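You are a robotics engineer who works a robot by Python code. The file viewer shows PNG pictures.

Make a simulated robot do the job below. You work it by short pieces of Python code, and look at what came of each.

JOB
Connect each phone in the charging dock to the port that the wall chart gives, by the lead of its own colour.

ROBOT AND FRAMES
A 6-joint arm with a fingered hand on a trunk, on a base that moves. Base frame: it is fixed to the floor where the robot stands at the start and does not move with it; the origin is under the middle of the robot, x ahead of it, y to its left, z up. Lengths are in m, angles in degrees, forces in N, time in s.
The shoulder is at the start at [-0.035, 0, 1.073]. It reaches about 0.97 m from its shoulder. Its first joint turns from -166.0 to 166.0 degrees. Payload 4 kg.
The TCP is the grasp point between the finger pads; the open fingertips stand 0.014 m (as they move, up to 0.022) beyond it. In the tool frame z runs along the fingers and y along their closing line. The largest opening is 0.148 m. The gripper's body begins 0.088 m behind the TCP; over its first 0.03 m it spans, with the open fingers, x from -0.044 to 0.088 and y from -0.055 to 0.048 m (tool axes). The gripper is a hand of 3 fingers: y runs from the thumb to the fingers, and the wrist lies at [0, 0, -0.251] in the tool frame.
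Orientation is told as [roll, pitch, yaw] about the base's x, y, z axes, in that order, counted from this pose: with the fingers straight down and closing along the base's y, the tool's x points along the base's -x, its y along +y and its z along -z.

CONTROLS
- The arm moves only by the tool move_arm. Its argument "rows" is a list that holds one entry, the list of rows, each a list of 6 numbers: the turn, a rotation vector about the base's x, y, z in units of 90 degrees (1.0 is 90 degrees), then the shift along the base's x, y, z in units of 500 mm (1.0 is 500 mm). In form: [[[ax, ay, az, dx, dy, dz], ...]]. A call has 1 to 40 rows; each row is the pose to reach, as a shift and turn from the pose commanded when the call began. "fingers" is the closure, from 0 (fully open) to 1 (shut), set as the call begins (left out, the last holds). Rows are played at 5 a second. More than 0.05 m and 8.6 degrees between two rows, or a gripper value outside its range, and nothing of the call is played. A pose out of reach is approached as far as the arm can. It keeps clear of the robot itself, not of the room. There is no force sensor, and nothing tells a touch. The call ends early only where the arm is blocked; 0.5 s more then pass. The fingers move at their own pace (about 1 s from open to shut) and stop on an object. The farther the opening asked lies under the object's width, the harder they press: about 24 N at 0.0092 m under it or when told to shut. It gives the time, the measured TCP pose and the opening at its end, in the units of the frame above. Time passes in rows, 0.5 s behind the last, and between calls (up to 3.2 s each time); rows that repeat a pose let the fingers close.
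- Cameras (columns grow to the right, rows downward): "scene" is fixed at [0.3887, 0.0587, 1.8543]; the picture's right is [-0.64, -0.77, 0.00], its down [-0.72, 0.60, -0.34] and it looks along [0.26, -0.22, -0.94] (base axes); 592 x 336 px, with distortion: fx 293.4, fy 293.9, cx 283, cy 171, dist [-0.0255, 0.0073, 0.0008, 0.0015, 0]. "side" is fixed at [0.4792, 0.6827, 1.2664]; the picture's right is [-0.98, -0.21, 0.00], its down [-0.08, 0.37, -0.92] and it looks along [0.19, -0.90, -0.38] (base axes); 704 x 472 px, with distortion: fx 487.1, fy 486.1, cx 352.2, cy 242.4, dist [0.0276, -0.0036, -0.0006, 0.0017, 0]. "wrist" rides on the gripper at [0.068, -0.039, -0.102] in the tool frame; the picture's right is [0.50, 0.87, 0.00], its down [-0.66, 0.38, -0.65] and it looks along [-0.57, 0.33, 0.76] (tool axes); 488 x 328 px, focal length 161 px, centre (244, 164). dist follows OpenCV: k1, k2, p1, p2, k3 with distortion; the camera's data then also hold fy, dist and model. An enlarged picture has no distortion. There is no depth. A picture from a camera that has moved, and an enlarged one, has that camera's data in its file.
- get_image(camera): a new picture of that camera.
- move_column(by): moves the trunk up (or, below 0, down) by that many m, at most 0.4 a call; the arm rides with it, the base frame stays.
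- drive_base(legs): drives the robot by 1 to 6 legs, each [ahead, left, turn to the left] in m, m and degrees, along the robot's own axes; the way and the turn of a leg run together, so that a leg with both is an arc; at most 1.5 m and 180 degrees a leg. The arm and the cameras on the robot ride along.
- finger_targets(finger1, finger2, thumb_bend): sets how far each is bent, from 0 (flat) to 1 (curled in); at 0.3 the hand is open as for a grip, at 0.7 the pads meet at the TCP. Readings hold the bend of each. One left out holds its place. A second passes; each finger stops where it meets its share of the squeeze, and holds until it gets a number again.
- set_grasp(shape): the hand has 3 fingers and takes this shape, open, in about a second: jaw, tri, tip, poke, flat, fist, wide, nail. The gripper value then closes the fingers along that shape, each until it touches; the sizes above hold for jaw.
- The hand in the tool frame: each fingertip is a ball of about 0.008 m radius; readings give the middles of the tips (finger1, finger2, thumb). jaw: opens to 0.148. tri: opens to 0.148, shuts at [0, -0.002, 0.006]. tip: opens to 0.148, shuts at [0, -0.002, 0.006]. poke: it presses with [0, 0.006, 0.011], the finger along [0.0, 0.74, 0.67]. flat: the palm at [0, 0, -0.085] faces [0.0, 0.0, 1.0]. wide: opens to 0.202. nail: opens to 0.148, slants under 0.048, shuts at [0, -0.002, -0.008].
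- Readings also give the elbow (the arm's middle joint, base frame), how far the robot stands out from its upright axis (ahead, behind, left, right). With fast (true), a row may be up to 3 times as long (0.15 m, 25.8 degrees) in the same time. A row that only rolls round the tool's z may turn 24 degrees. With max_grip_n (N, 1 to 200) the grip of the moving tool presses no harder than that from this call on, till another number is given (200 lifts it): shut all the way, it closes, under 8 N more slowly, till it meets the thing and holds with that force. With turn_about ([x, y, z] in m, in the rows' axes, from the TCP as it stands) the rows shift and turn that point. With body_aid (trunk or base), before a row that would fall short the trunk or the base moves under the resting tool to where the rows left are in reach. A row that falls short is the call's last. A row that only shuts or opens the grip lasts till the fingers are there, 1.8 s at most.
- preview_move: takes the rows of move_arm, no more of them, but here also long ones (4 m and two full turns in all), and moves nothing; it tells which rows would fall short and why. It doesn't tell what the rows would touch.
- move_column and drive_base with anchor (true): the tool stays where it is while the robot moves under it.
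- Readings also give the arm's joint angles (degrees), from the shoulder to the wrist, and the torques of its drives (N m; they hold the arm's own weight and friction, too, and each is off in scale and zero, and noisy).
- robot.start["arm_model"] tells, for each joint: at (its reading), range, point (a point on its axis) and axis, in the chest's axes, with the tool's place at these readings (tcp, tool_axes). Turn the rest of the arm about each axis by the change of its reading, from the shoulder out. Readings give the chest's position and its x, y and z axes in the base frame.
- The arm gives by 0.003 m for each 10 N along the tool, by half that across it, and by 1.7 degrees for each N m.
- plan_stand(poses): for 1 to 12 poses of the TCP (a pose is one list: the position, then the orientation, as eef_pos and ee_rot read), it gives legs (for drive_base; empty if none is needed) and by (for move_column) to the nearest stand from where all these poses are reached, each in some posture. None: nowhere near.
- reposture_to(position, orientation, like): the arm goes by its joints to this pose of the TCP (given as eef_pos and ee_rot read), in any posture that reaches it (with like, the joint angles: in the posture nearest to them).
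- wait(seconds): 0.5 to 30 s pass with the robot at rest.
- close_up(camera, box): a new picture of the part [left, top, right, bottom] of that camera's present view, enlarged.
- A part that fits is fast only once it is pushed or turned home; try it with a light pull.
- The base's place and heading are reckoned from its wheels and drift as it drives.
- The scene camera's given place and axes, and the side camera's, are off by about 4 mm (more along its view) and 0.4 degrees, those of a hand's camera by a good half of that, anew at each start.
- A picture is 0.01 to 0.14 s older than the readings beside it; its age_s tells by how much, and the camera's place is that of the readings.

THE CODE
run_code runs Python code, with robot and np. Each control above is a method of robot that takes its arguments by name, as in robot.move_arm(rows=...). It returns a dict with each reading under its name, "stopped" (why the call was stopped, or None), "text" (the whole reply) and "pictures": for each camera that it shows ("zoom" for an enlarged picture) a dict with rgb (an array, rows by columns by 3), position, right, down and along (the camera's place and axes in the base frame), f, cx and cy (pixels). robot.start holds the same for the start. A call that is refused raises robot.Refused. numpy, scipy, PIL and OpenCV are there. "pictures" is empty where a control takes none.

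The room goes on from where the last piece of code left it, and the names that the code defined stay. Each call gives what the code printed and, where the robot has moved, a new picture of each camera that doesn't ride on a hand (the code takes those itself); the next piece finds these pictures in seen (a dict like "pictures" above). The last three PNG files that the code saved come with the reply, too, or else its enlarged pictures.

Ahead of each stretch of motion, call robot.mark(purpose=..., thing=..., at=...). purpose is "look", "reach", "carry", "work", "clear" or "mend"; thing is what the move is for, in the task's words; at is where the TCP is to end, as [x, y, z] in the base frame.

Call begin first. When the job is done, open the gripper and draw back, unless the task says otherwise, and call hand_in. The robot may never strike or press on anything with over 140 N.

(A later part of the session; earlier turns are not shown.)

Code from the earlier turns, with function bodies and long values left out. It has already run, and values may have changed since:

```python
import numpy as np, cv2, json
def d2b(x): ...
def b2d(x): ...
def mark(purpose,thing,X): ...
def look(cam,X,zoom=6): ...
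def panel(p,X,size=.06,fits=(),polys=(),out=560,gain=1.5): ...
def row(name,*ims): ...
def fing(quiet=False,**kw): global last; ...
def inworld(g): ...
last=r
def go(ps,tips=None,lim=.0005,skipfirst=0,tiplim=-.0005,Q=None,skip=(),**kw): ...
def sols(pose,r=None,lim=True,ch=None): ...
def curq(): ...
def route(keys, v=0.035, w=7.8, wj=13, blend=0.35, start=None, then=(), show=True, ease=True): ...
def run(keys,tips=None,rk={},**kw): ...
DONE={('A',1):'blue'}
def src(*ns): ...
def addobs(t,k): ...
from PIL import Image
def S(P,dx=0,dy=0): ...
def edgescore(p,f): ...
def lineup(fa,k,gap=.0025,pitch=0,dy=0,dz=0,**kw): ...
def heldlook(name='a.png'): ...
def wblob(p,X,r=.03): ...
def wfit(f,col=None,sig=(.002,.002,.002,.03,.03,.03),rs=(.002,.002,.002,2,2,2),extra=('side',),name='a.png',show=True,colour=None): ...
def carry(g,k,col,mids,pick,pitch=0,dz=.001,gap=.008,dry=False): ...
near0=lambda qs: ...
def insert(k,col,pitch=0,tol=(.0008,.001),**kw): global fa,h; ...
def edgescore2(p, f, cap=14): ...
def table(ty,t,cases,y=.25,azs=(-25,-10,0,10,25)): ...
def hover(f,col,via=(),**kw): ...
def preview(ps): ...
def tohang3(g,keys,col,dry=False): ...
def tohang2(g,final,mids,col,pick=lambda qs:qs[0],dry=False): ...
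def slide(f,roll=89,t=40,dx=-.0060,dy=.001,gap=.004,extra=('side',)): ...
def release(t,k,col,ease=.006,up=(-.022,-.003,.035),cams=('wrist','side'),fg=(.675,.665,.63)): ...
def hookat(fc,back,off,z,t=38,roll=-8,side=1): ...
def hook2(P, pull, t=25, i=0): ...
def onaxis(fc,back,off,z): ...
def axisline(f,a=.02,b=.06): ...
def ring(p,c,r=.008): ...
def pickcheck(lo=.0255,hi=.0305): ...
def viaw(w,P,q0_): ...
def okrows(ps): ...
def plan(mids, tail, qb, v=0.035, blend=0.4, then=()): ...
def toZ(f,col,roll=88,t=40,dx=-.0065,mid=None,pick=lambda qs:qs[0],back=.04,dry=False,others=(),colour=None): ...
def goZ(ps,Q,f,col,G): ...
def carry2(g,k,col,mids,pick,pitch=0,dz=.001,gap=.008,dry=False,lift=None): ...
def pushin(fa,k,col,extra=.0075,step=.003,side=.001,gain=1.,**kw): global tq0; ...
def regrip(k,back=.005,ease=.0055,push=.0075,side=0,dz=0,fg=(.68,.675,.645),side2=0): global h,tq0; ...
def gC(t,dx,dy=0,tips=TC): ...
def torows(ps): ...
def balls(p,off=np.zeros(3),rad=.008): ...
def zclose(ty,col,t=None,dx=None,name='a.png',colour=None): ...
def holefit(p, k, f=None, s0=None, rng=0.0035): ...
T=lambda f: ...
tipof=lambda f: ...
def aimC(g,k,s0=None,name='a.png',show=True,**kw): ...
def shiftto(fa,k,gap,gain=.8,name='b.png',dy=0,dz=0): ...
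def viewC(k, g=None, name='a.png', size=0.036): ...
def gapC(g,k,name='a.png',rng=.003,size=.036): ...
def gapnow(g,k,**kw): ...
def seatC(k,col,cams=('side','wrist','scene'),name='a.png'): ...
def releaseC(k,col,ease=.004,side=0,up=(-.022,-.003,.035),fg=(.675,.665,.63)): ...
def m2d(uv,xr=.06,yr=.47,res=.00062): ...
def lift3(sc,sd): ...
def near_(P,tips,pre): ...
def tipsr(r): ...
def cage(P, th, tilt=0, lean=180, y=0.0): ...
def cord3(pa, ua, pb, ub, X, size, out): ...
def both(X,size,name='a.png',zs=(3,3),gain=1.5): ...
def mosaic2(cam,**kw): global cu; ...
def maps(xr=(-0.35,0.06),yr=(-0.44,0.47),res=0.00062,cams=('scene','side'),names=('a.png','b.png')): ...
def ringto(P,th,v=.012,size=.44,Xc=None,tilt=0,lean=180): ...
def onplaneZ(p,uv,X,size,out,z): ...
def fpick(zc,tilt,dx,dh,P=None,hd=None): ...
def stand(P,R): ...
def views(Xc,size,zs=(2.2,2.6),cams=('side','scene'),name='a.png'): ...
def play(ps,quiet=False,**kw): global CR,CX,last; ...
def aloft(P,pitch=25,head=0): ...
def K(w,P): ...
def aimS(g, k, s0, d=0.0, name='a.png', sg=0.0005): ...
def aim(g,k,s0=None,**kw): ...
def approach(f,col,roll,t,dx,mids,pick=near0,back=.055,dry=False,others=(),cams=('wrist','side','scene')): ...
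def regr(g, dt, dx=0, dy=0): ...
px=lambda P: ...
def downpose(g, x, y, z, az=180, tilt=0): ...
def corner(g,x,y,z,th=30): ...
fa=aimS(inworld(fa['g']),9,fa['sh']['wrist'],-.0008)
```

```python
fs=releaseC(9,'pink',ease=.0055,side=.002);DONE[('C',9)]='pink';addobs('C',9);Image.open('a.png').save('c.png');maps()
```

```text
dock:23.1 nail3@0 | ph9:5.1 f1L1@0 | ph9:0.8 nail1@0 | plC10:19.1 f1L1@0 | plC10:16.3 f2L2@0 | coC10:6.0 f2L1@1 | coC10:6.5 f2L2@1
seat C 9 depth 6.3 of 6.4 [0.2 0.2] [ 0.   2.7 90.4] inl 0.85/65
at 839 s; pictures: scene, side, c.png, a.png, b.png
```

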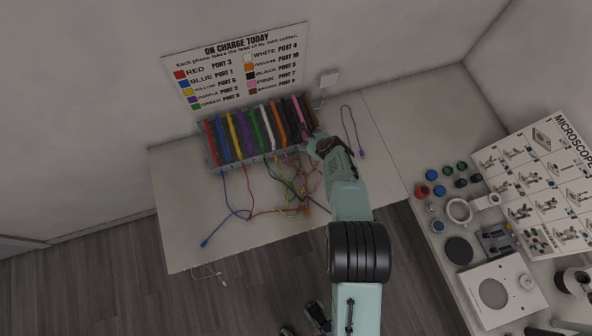

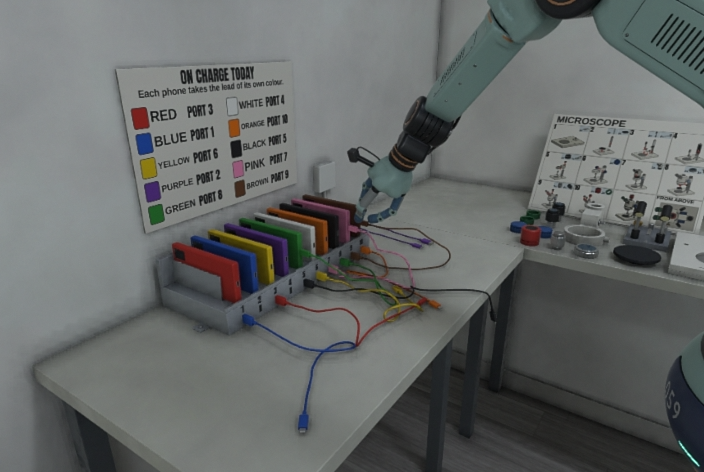

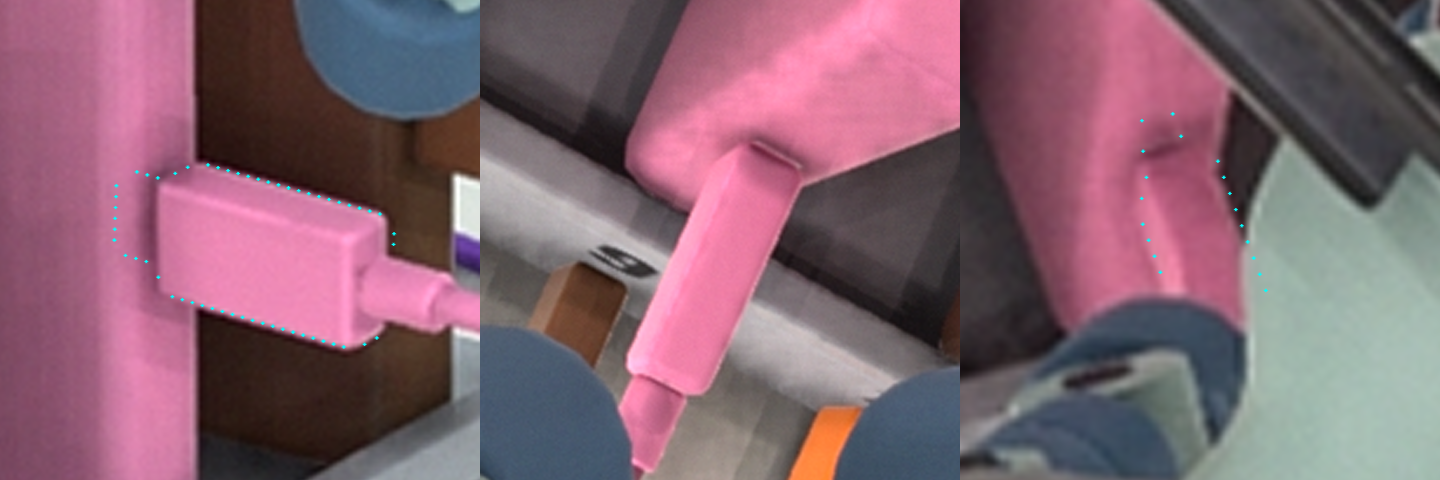

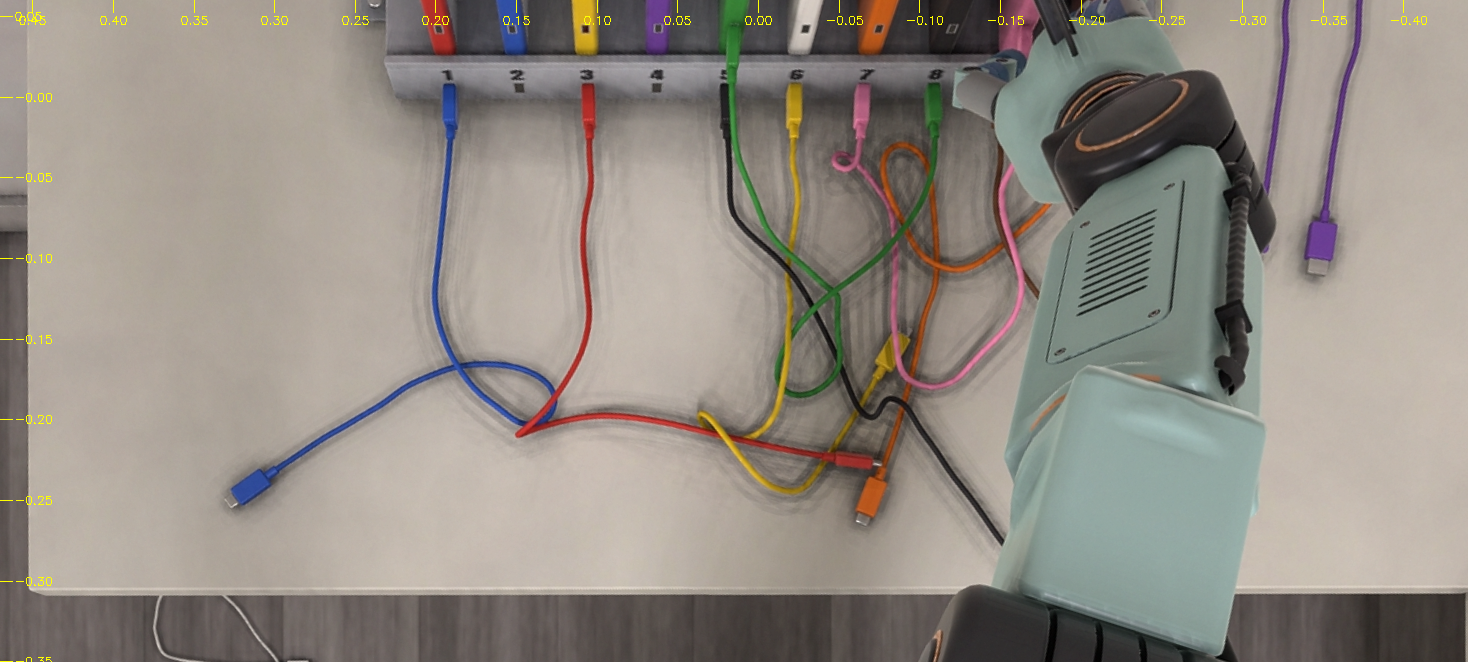

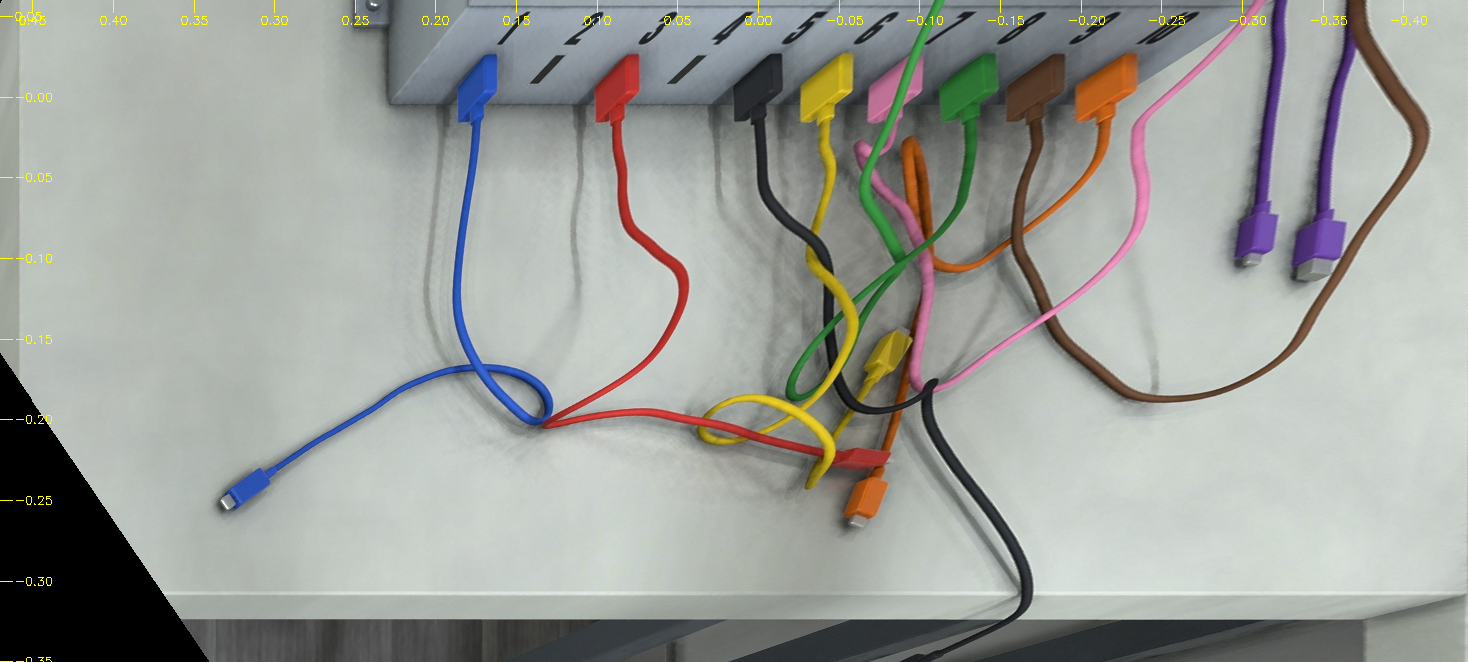

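```python
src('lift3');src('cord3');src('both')
Xc=d2b([-.215,-.03,.01]);pS=look('scene',Xc,6);pD=look('side',Xc,4.5)
row('a.png',panel(pS,Xc,.16,out=850,gain=1.6),panel(pD,Xc,.16,out=850,gain=1.6))
```

```text
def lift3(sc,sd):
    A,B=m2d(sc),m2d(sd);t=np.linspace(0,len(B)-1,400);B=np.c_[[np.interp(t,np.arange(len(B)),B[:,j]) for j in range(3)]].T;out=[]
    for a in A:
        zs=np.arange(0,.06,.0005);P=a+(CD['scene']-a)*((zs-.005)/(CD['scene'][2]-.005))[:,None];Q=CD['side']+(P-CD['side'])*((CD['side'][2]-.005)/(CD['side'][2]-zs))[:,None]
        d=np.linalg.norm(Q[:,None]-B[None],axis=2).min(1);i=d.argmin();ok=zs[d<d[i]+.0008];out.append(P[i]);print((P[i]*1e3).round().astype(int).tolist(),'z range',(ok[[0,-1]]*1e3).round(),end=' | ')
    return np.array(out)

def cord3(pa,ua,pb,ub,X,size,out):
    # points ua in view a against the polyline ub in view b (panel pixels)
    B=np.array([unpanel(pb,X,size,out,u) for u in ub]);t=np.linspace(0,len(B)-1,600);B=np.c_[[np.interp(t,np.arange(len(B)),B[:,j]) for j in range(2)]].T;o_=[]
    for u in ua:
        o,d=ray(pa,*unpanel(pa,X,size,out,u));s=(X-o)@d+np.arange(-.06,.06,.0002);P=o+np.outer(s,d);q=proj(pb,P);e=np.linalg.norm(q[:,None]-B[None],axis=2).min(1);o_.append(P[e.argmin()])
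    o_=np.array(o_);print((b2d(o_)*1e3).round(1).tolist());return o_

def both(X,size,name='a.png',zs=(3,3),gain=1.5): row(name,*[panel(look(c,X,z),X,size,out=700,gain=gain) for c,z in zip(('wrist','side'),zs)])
at 839 s; pictures: a.png
```

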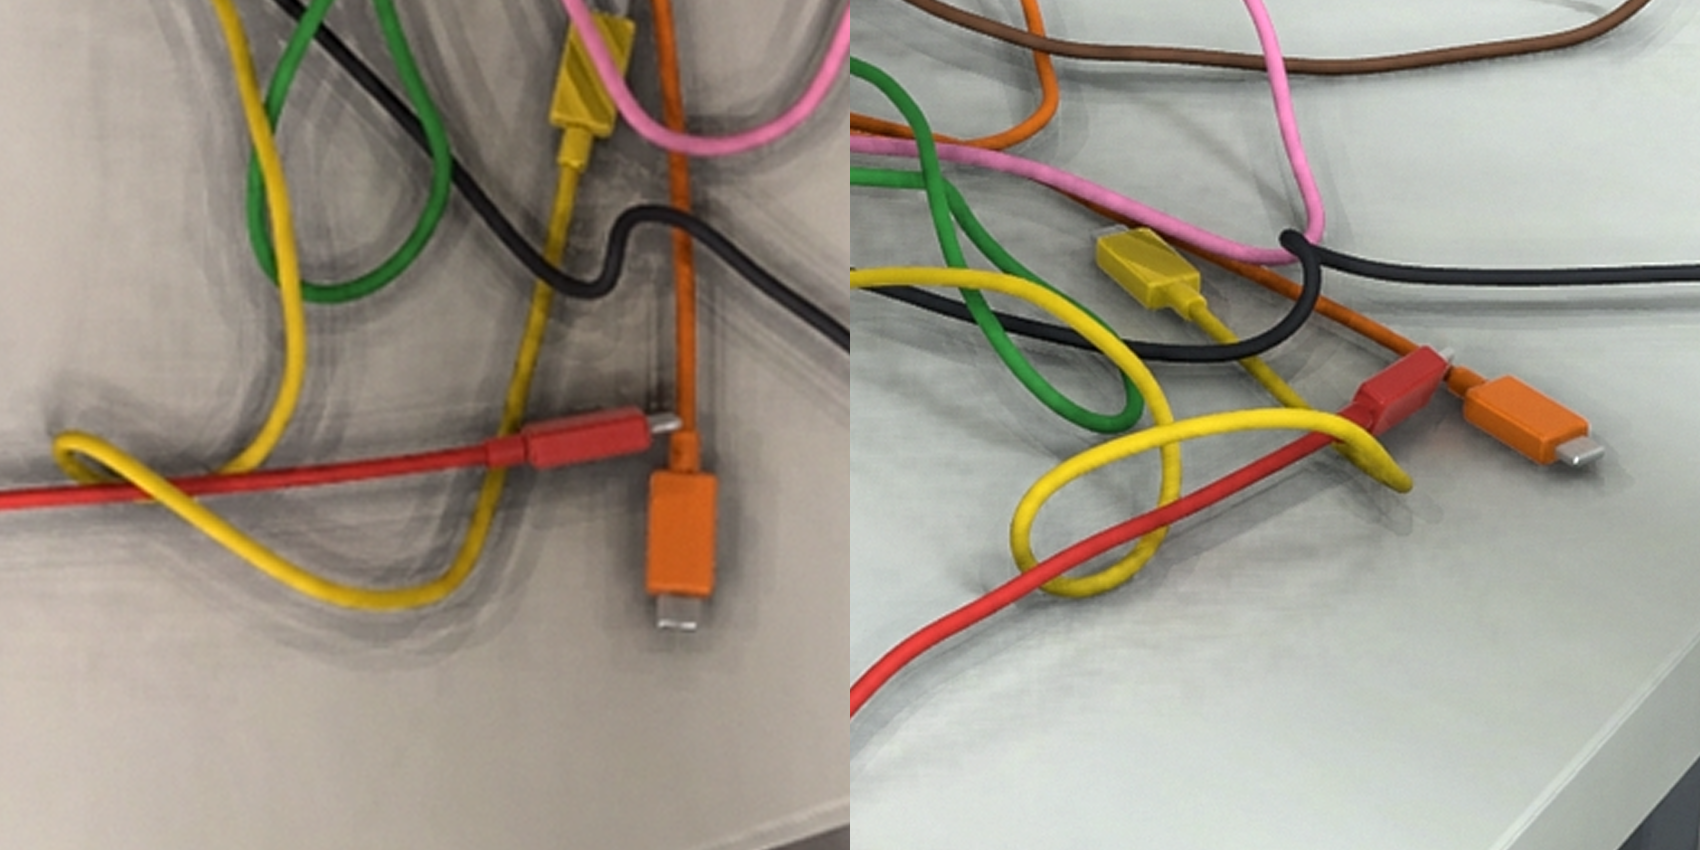

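```python
sd=lambda L:[(x-850,y) for x,y in L]
Y1=cord3(pS,[(130,475),(200,520),(260,560),(320,592),(360,600)],pD,sd([(1022,530),(1050,480),(1120,443),(1200,423),(1290,416),(1340,428),(1380,455),(1406,485)]),Xc,.16,850)
Y2=cord3(pS,[(400,598),(440,588),(470,545),(492,490),(520,395),(548,290),(565,190)],pD,sd([(1406,485),(1375,470),(1340,447),(1290,395),(1250,358),(1200,312)]),Xc,.16,850)
Bk=cord3(pS,[(450,160),(520,250),(585,290),(615,250),(650,213),(720,240),(800,305)],pD,sd([(1000,325),(1120,348),(1220,352),(1280,335),(1310,280),(1300,245),(1290,238),(1330,258),(1400,272),(1550,277),(1690,270)]),Xc,.16,850)
Rd=cord3(pS,[(50,497),(200,485),(350,468),(480,453)],pD,sd([(870,690),(930,632),(1030,580),(1130,528),(1250,477),(1345,425)]),Xc,.16,850)
```

```text
[[-212.0, 27.0, 31.4], [-224.8, 17.5, 35.7], [-235.3, 9.4, 36.6], [-243.4, 0.4, 32.7], [-245.8, -6.6, 26.2]]
[[-245.9, -14.6, 16.4], [-245.3, -22.8, 10.7], [-238.5, -31.2, 6.0], [-229.1, -38.9, 2.5], [-213.1, -49.9, 1.3], [-195.3, -61.5, 1.7], [-178.0, -70.7, 3.5]]
[[-165.3, -51.7, 2.1], [-186.8, -58.6, 4.1], [-200.9, -66.1, 16.8], [-196.9, -72.9, 24.1], [-191.0, -82.3, 19.3], [-198.1, -94.5, 11.3], [-214.2, -105.2, 9.0]]
[[-207.1, 41.5, 11.3], [-213.3, 13.9, 10.6], [-218.0, -14.2, 7.1], [-222.5, -38.5, 6.8]]
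at 839 s; pictures: none, as the robot has not moved
```

```python
Py=np.array([-.2455,-.019,.013]);print(curq().round())
for th in (170,195,15,-10): print(th,S(cage(Py+[0,0,.03],th,y=-.004)),S(cage((-.335,.03,.11),th)),S(cage((-.34,.03,-.0),th)))
```

```text
[41. 48. 82. 45. 18. 32.]
170 [[29, 41, 104, 6, 30, -2]] [[24, 23, 125, 5, 27, 3]] [[23, 39, 124, 12, 12, -3]]
195 [[29, 41, 105, 6, 30, -27]] [[24, 23, 125, 5, 27, -22]] [[23, 39, 124, 12, 12, -28]]
15 [[29, 40, 106, 6, 29, 153]] [[24, 23, 125, 5, 27, 158]] [[23, 39, 124, 12, 12, 152]]
-10 [] [] []
at 839 s; pictures: none, as the robot has not moved
```

```python
TH=195;Ph=cage(Py+[0,0,.034],TH,y=-.004);qb=near0(sols(Ph))
ps,Q=plan([(.1,(-.08,-.135,.145)),(.75,(-.21,-.04,.11))],[Ph],qb,v=.04)
mark('reach','yellow lead',cage(Py,TH,y=-.004)[0]);fing(finger1=.66,finger2=.66,thumb_bend=.62,quiet=True);go(ps,Q=Q)
Xw=d2b(Py);pa=look('wrist',Xw,3);pD=look('side',Xw,5)
cross=lambda P,s=.003:[d2b(np.array(P)+np.array([-s,s])[:,None]*e) for e in np.eye(3)]
row('a.png',panel(pa,Xw,.11,[],cross(Py)+[np.vstack([Y1,Y2])],out=700,gain=1.6),panel(pD,Xw,.11,[],cross(Py),out=700,gain=1.6))
```

```text
rows 17 variant 0 7.8 from [45. 18. 32.] to [  6.  30. -27.] twist (109, 109) q3 106.0
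ph9:27.6 nail1@0 | coC10:29.2 f2L2@0 | plC9:29.2 nail3@0 | coC9:18.7 nail2@0
t 843.8  D [-241.6  -18.    53. ] read-cmd [-1.7  0.6  0.7] bend [0.66, 0.66, 0.62] tips [[13.2, 8.3, 6.1], [-13.9, 8.2, 6.8], [0.0, -22.6, 6.5]] F [1.6 0.3 5.8]
at 844 s; pictures: scene, side, a.png
```

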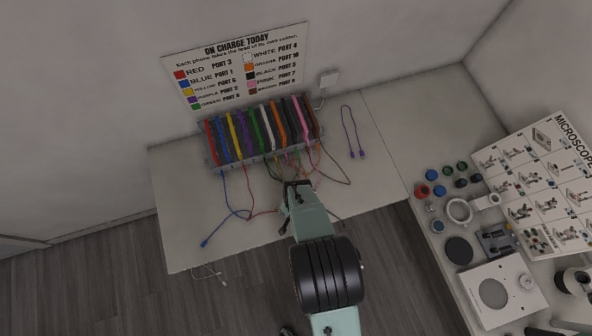

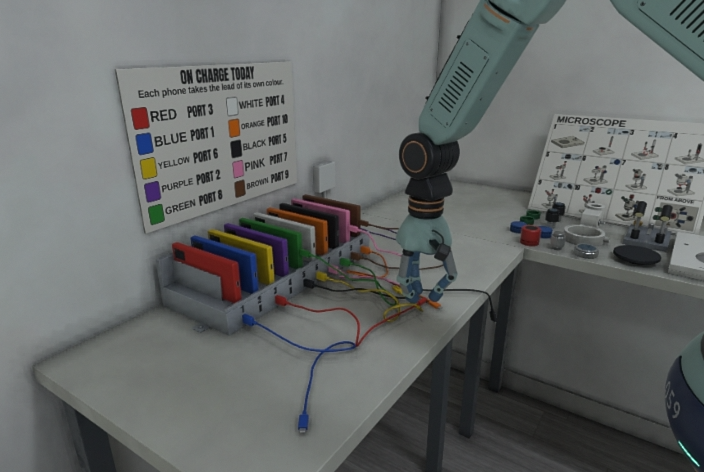

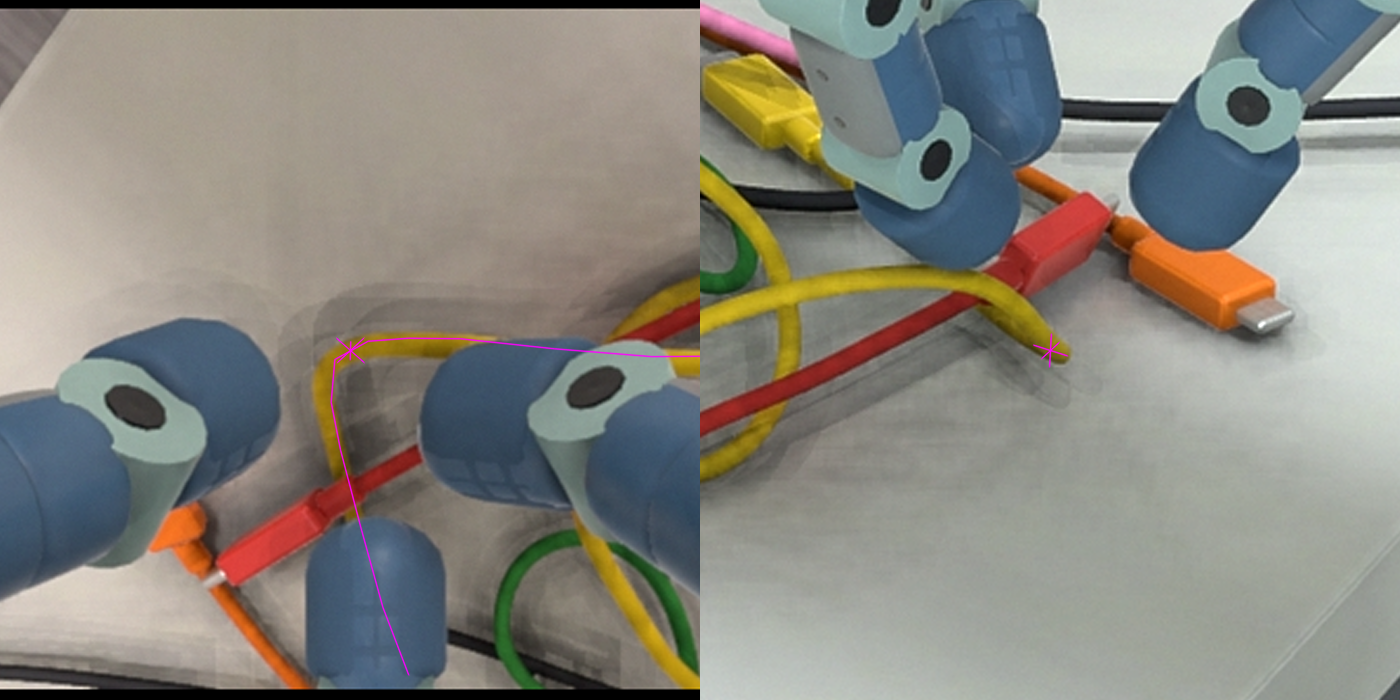

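```python
TH=178;Py=np.array([-.2455,-.021,.0115])
run([cage(Py+[-.002,-.002,.018],TH+4,y=-.002),cage(Py+[-.001,0,0],TH,y=0)],rk=dict(v=.012,w=5,blend=.15),lim=-.001,tiplim=-.003)
Xw=d2b(Py);both(Xw,.09,'b.png',zs=(3,6))
```

```text
rows 7 keys [[6, 30, -27], [6, 28, -15], [7, 26, -11]] later []
table:14.4 f2L1@6 | table:-1.7 nail2@6
t 845.5  D [-246.5  -21.    17.5] read-cmd [-0.7  0.6  1.4] bend [0.66, 0.66, 0.62] tips [[13.2, 8.3, 6.1], [-12.3, 8.2, 6.5], [0.0, -22.6, 6.5]] F [2.1 0.1 8.7]
at 845 s; pictures: scene, side, b.png
```

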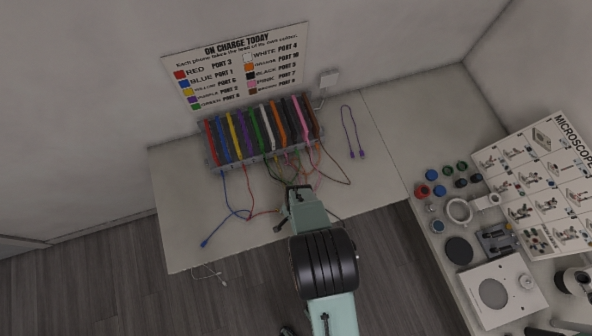

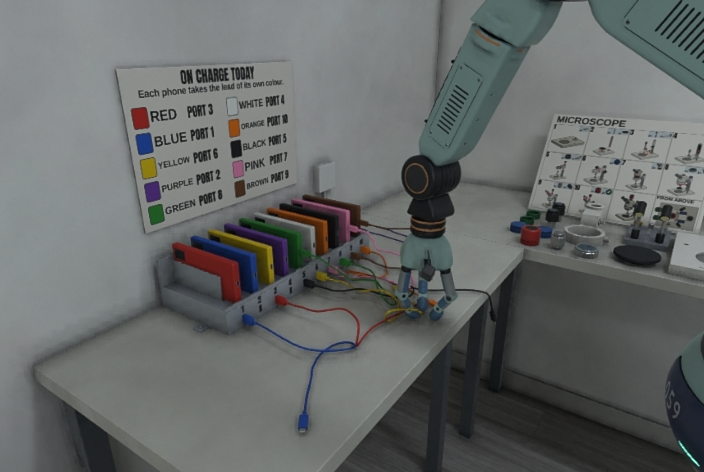

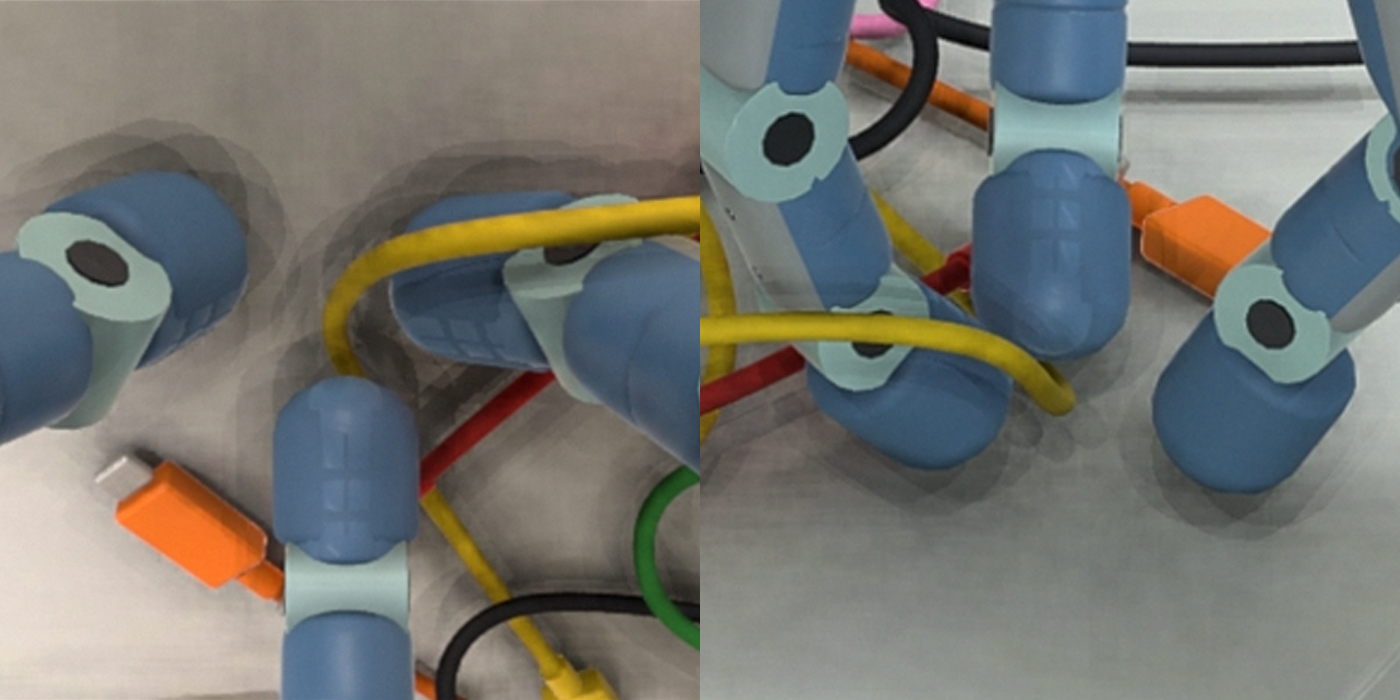

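```python
fing(finger1=.72,finger2=.72,thumb_bend=.725);both(Xw,.09,'b.png',zs=(3,6))
```

```text
t 846.3  D [-246.5  -21.    17.5] read-cmd [-0.9  0.9  0.9] bend [0.71, 0.71, 0.7] tips [[5.9, 4.3, 4.9], [-6.4, 2.5, 4.5], [0.6, -8.3, 6.1]] F [1.7 0.3 6.7]
at 846 s; pictures: scene, side, b.png
```

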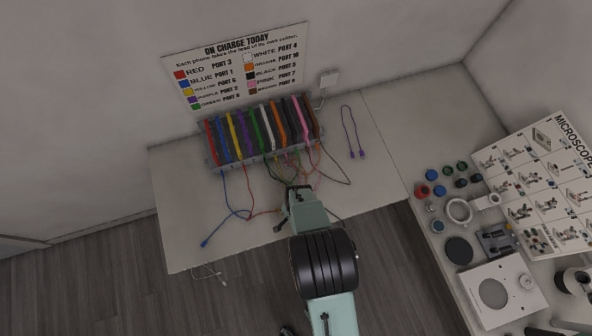

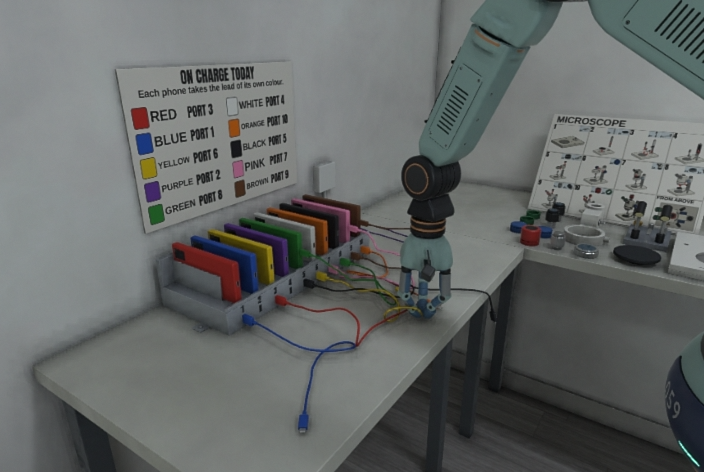

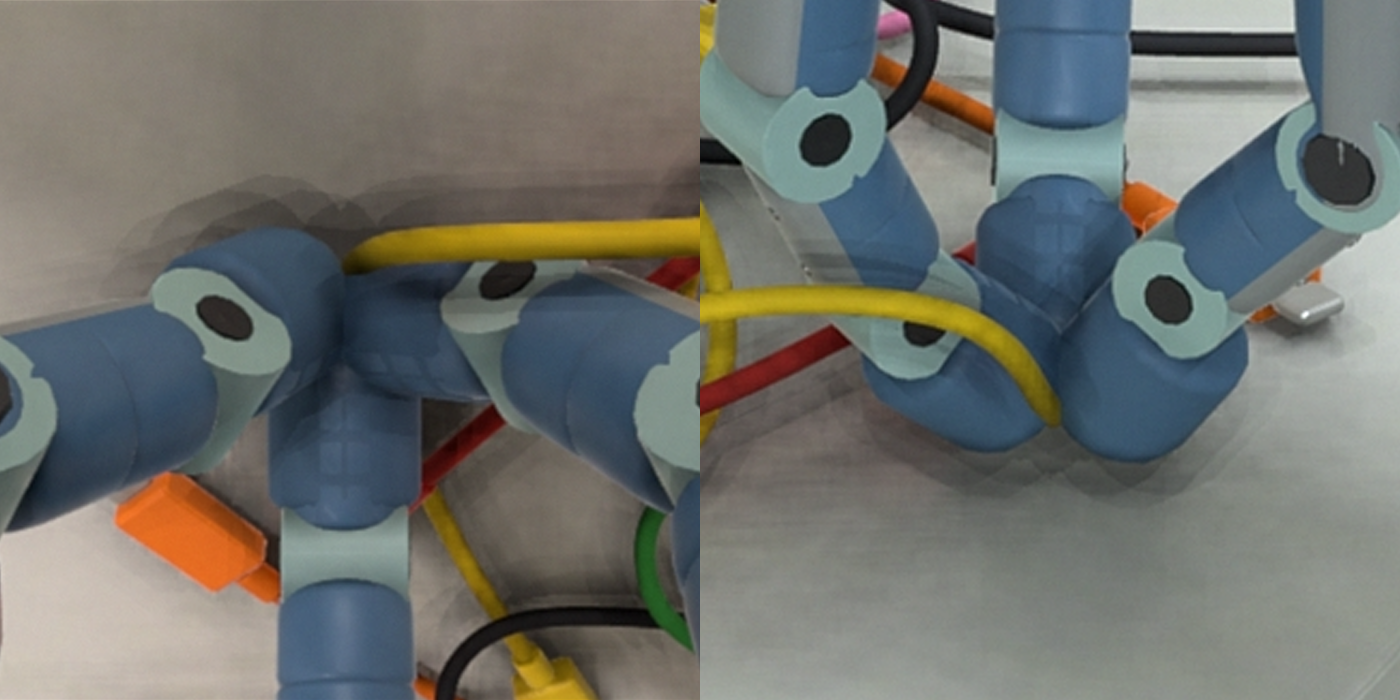

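```python
tq0=last['joint torques'];mark('carry','yellow lead',cage((-.335,.03,.0),TH)[0])
run([cage((-.288,.014,.022),TH)],rk=dict(v=.012,blend=.15))
views([-.23,-.02,.01],.24,zs=(3.5,4))
```

```text
rows 7 keys [[7, 26, -11], [7, 21, -8]] later []
table:14.7 f3L1@0 | table:-0.2 nail3@0
t 848.2  D [-288.   14.   28.] read-cmd [-0.5  0.8 -0.4] bend [0.71, 0.71, 0.7] tips [[5.9, 4.3, 4.9], [-6.4, 2.5, 4.5], [0.6, -8.3, 6.1]] F [ 0.1 -0.1  4.7]
at 848 s; pictures: scene, side, a.png
```

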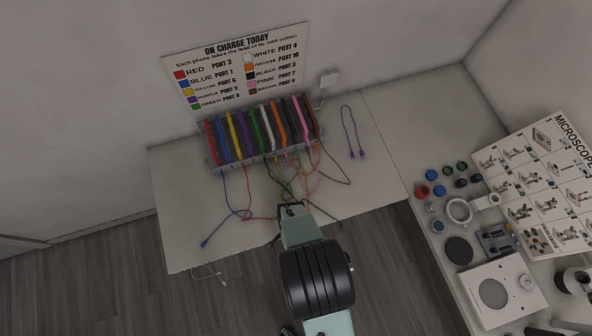

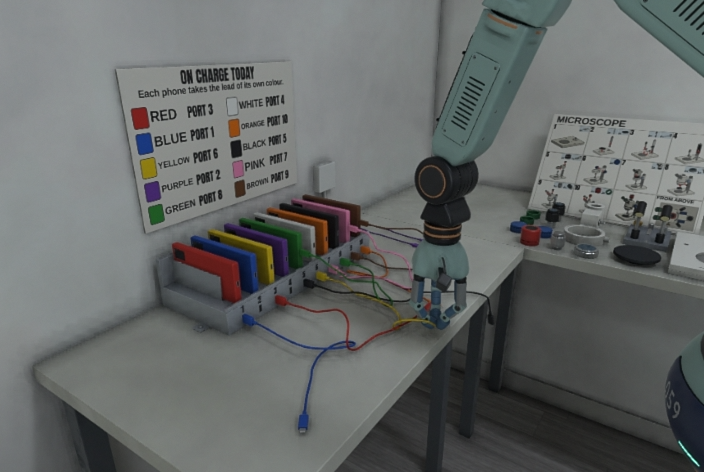

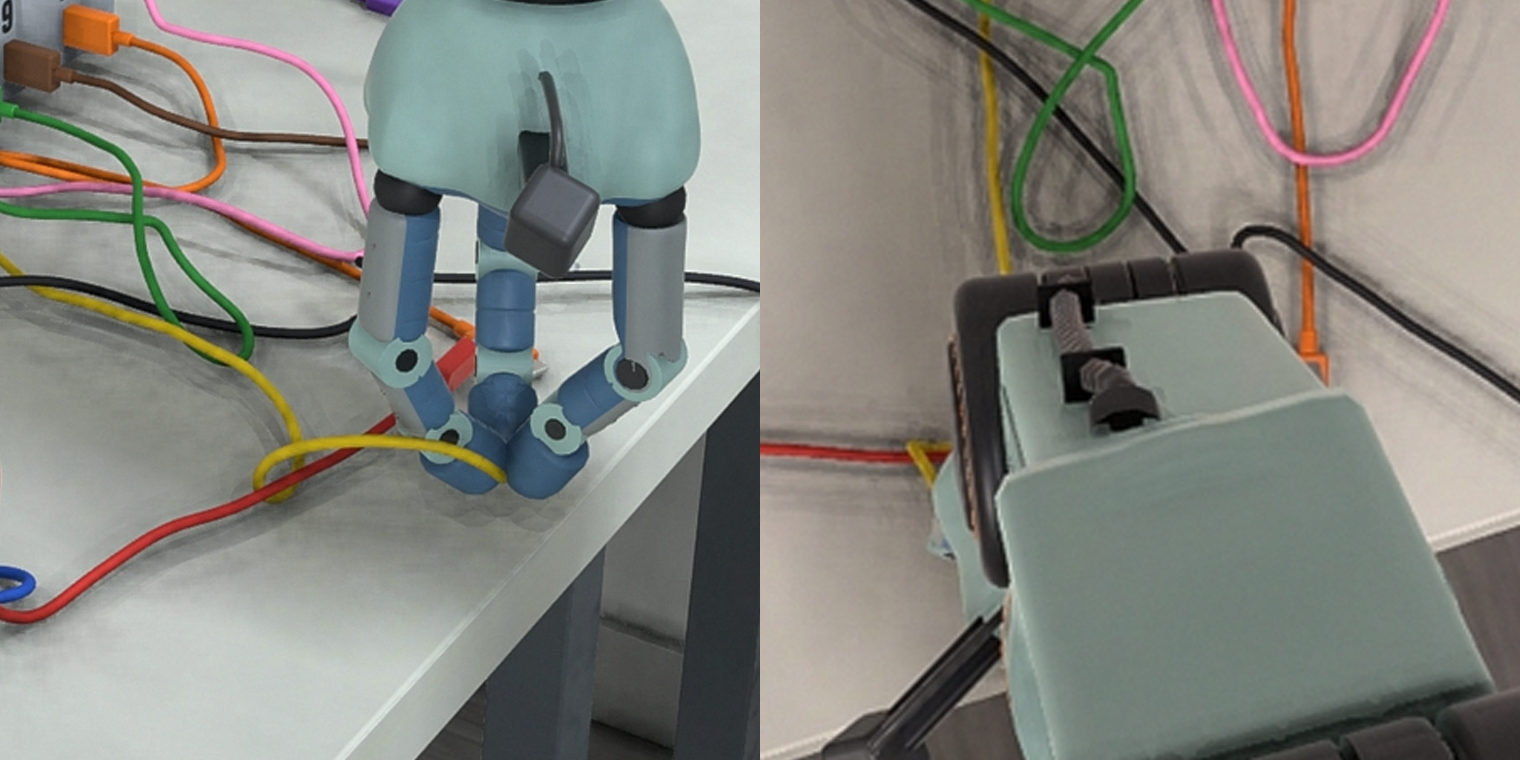

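```python
Xc=d2b([-.245,-.015,.01]);both(Xc,.16,'a.png',zs=(2,4))
```

```text
at 850 s; pictures: a.png
```

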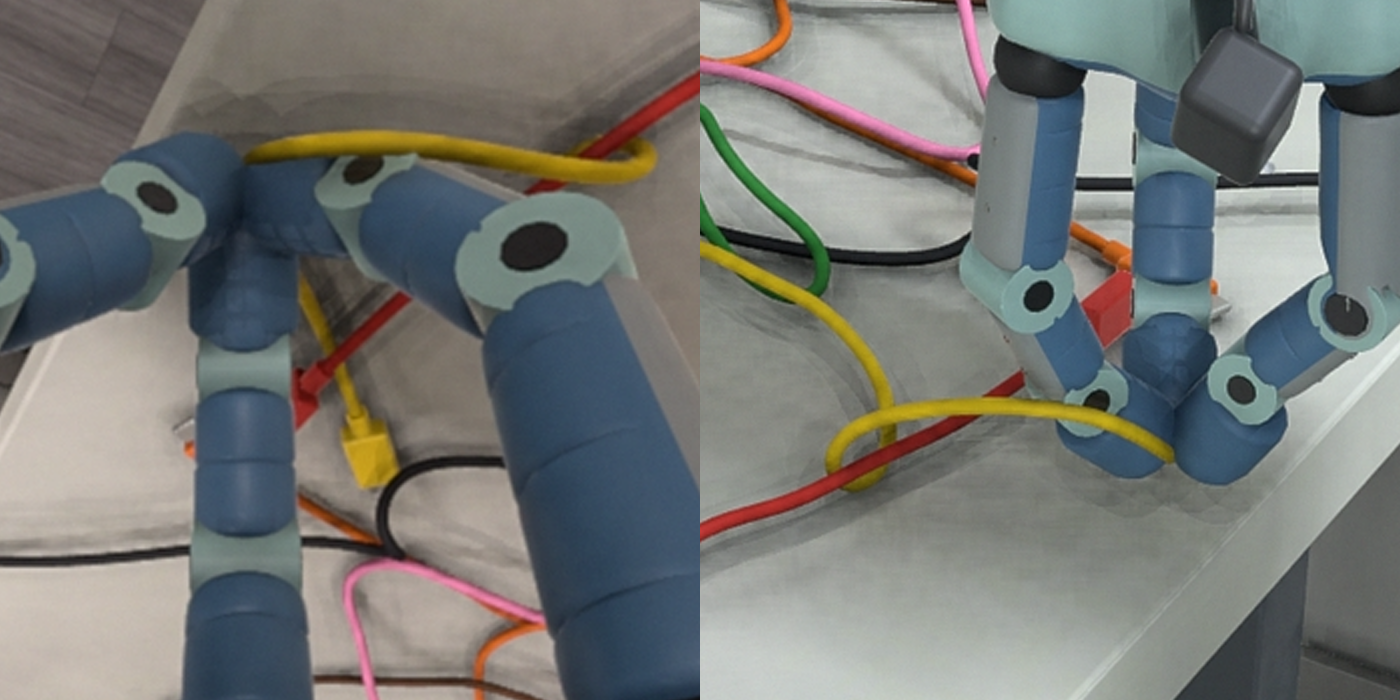

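```python
run([cage((-.328,.052,.035),TH)],rk=dict(v=.012,blend=.15))
Xc=d2b([-.27,.0,.01]);both(Xc,.2,'a.png',zs=(1.7,3.5))
```

```text
rows 7 keys [[7, 21, -8], [7, 17, -3]] later []
table:26.1 f1L1@0 | table:10.4 nail3@0
t 851.6  D [-328.   52.   41.] read-cmd [-0.8  1.1 -1.2] bend [0.71, 0.71, 0.7] tips [[5.9, 4.3, 4.9], [-6.4, 2.5, 4.5], [0.6, -7.2, 6.2]] F [ 0.2 -0.6  8.4]
at 852 s; pictures: scene, side, a.png
```

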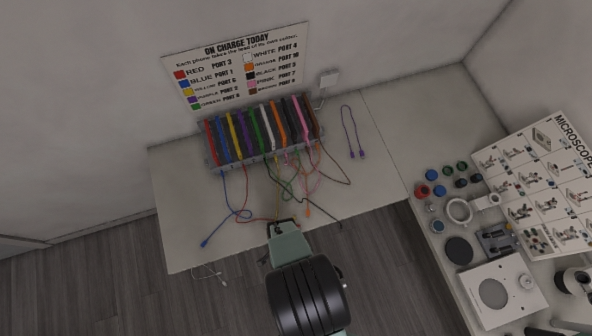

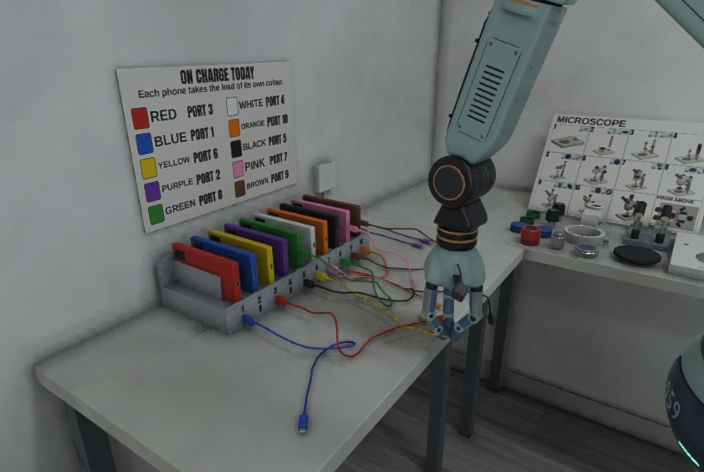

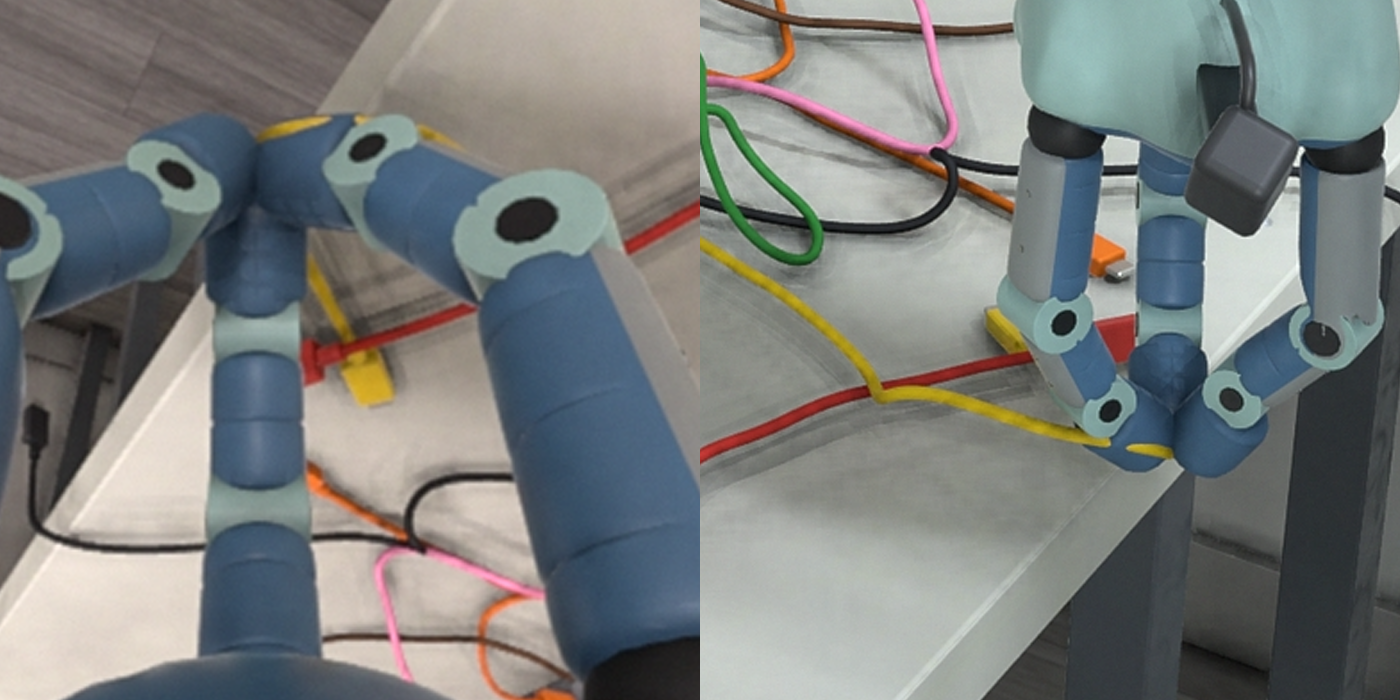

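```python
ps,Q=route([cage((-.30,.04,.085),160),cage((-.295,.03,.135),125)],v=.02,w=7,blend=.2);assert okrows(ps);print([round(np.linalg.norm(b2d(p[0])-[-.0115,-.021,.024]),3) for p in ps])
go(ps,Q=Q);views([-.27,.0,.05],.3,zs=(2.8,3))
```

```text
rows 10 keys [[7, 17, -3], [5, 27, 15], [4, 34, 50]] later []
[np.float64(0.323), np.float64(0.317), np.float64(0.309), np.float64(0.304), np.float64(0.303), np.float64(0.305), np.float64(0.307), np.float64(0.309), np.float64(0.31), np.float64(0.311)]

t 854.2  D [-295.   30.  141.] read-cmd [-0.8  1.4 -0.5] bend [0.71, 0.71, 0.7] tips [[5.9, 4.3, 4.9], [-6.4, 2.5, 4.5], [0.6, -7.2, 6.2]] F [-0.5  0.4  5.7]
at 854 s; pictures: scene, side, a.png
```

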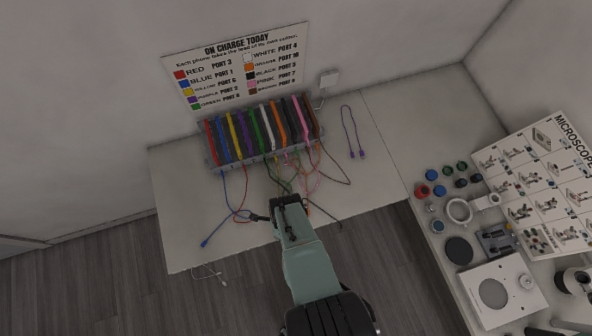

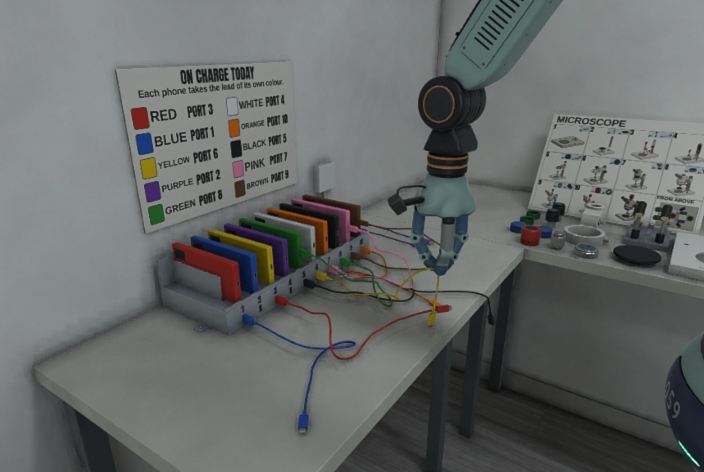

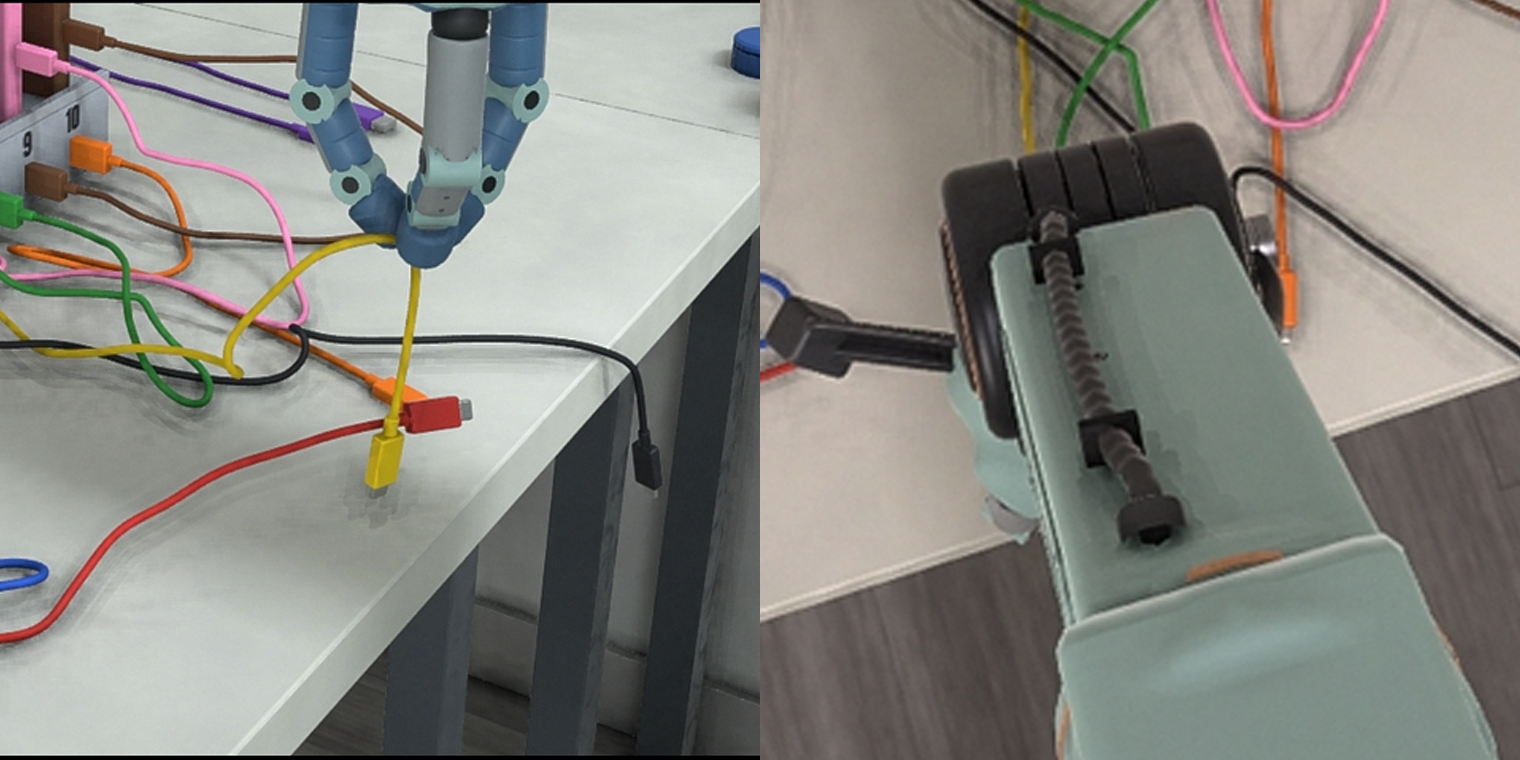

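```python
Xc=d2b([-.275,.01,.03]);both(Xc,.13,'a.png',zs=(2.6,6))
```

```text
at 854 s; pictures: a.png
```

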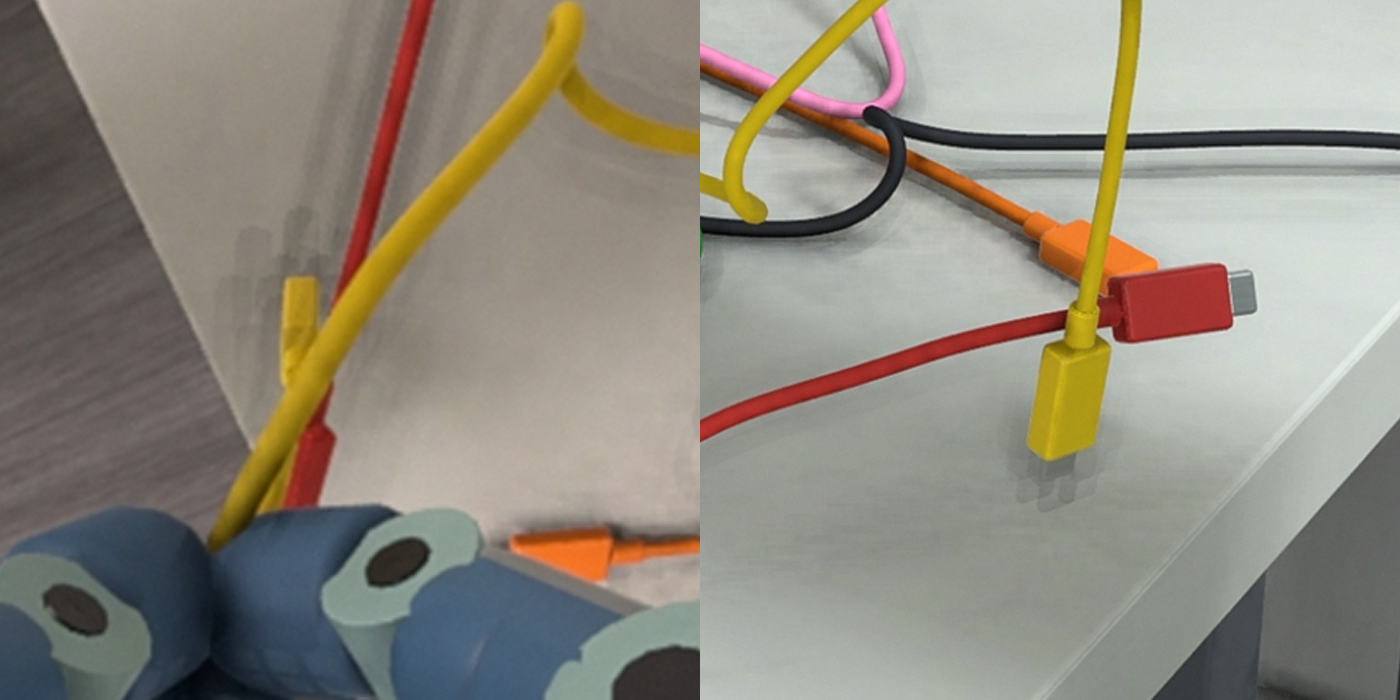

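```python
ps,Q=route([cage((-.324,.062,.122),95)],v=.015,w=7,blend=.2);assert okrows(ps);print([round(np.linalg.norm(b2d(p[0])-[-.0115,-.021,.024]),3) for p in ps])
go(ps,Q=Q);Xc=d2b([-.30,.03,.04]);both(Xc,.22,'a.png',zs=(1.7,3.5))
```

```text
rows 7 keys [[4, 34, 50], [4, 30, 84]] later []
[np.float64(0.312), np.float64(0.316), np.float64(0.322), np.float64(0.328), np.float64(0.334), np.float64(0.338), np.float64(0.34)]

t 856.4  D [-324.   62.  128.] read-cmd [-1.1  1.   0.1] bend [0.71, 0.71, 0.7] tips [[5.9, 4.3, 4.9], [-6.4, 2.5, 4.5], [0.6, -7.2, 6.2]] F [-0.9 -0.4  7.7]
at 857 s; pictures: scene, side, a.png
```

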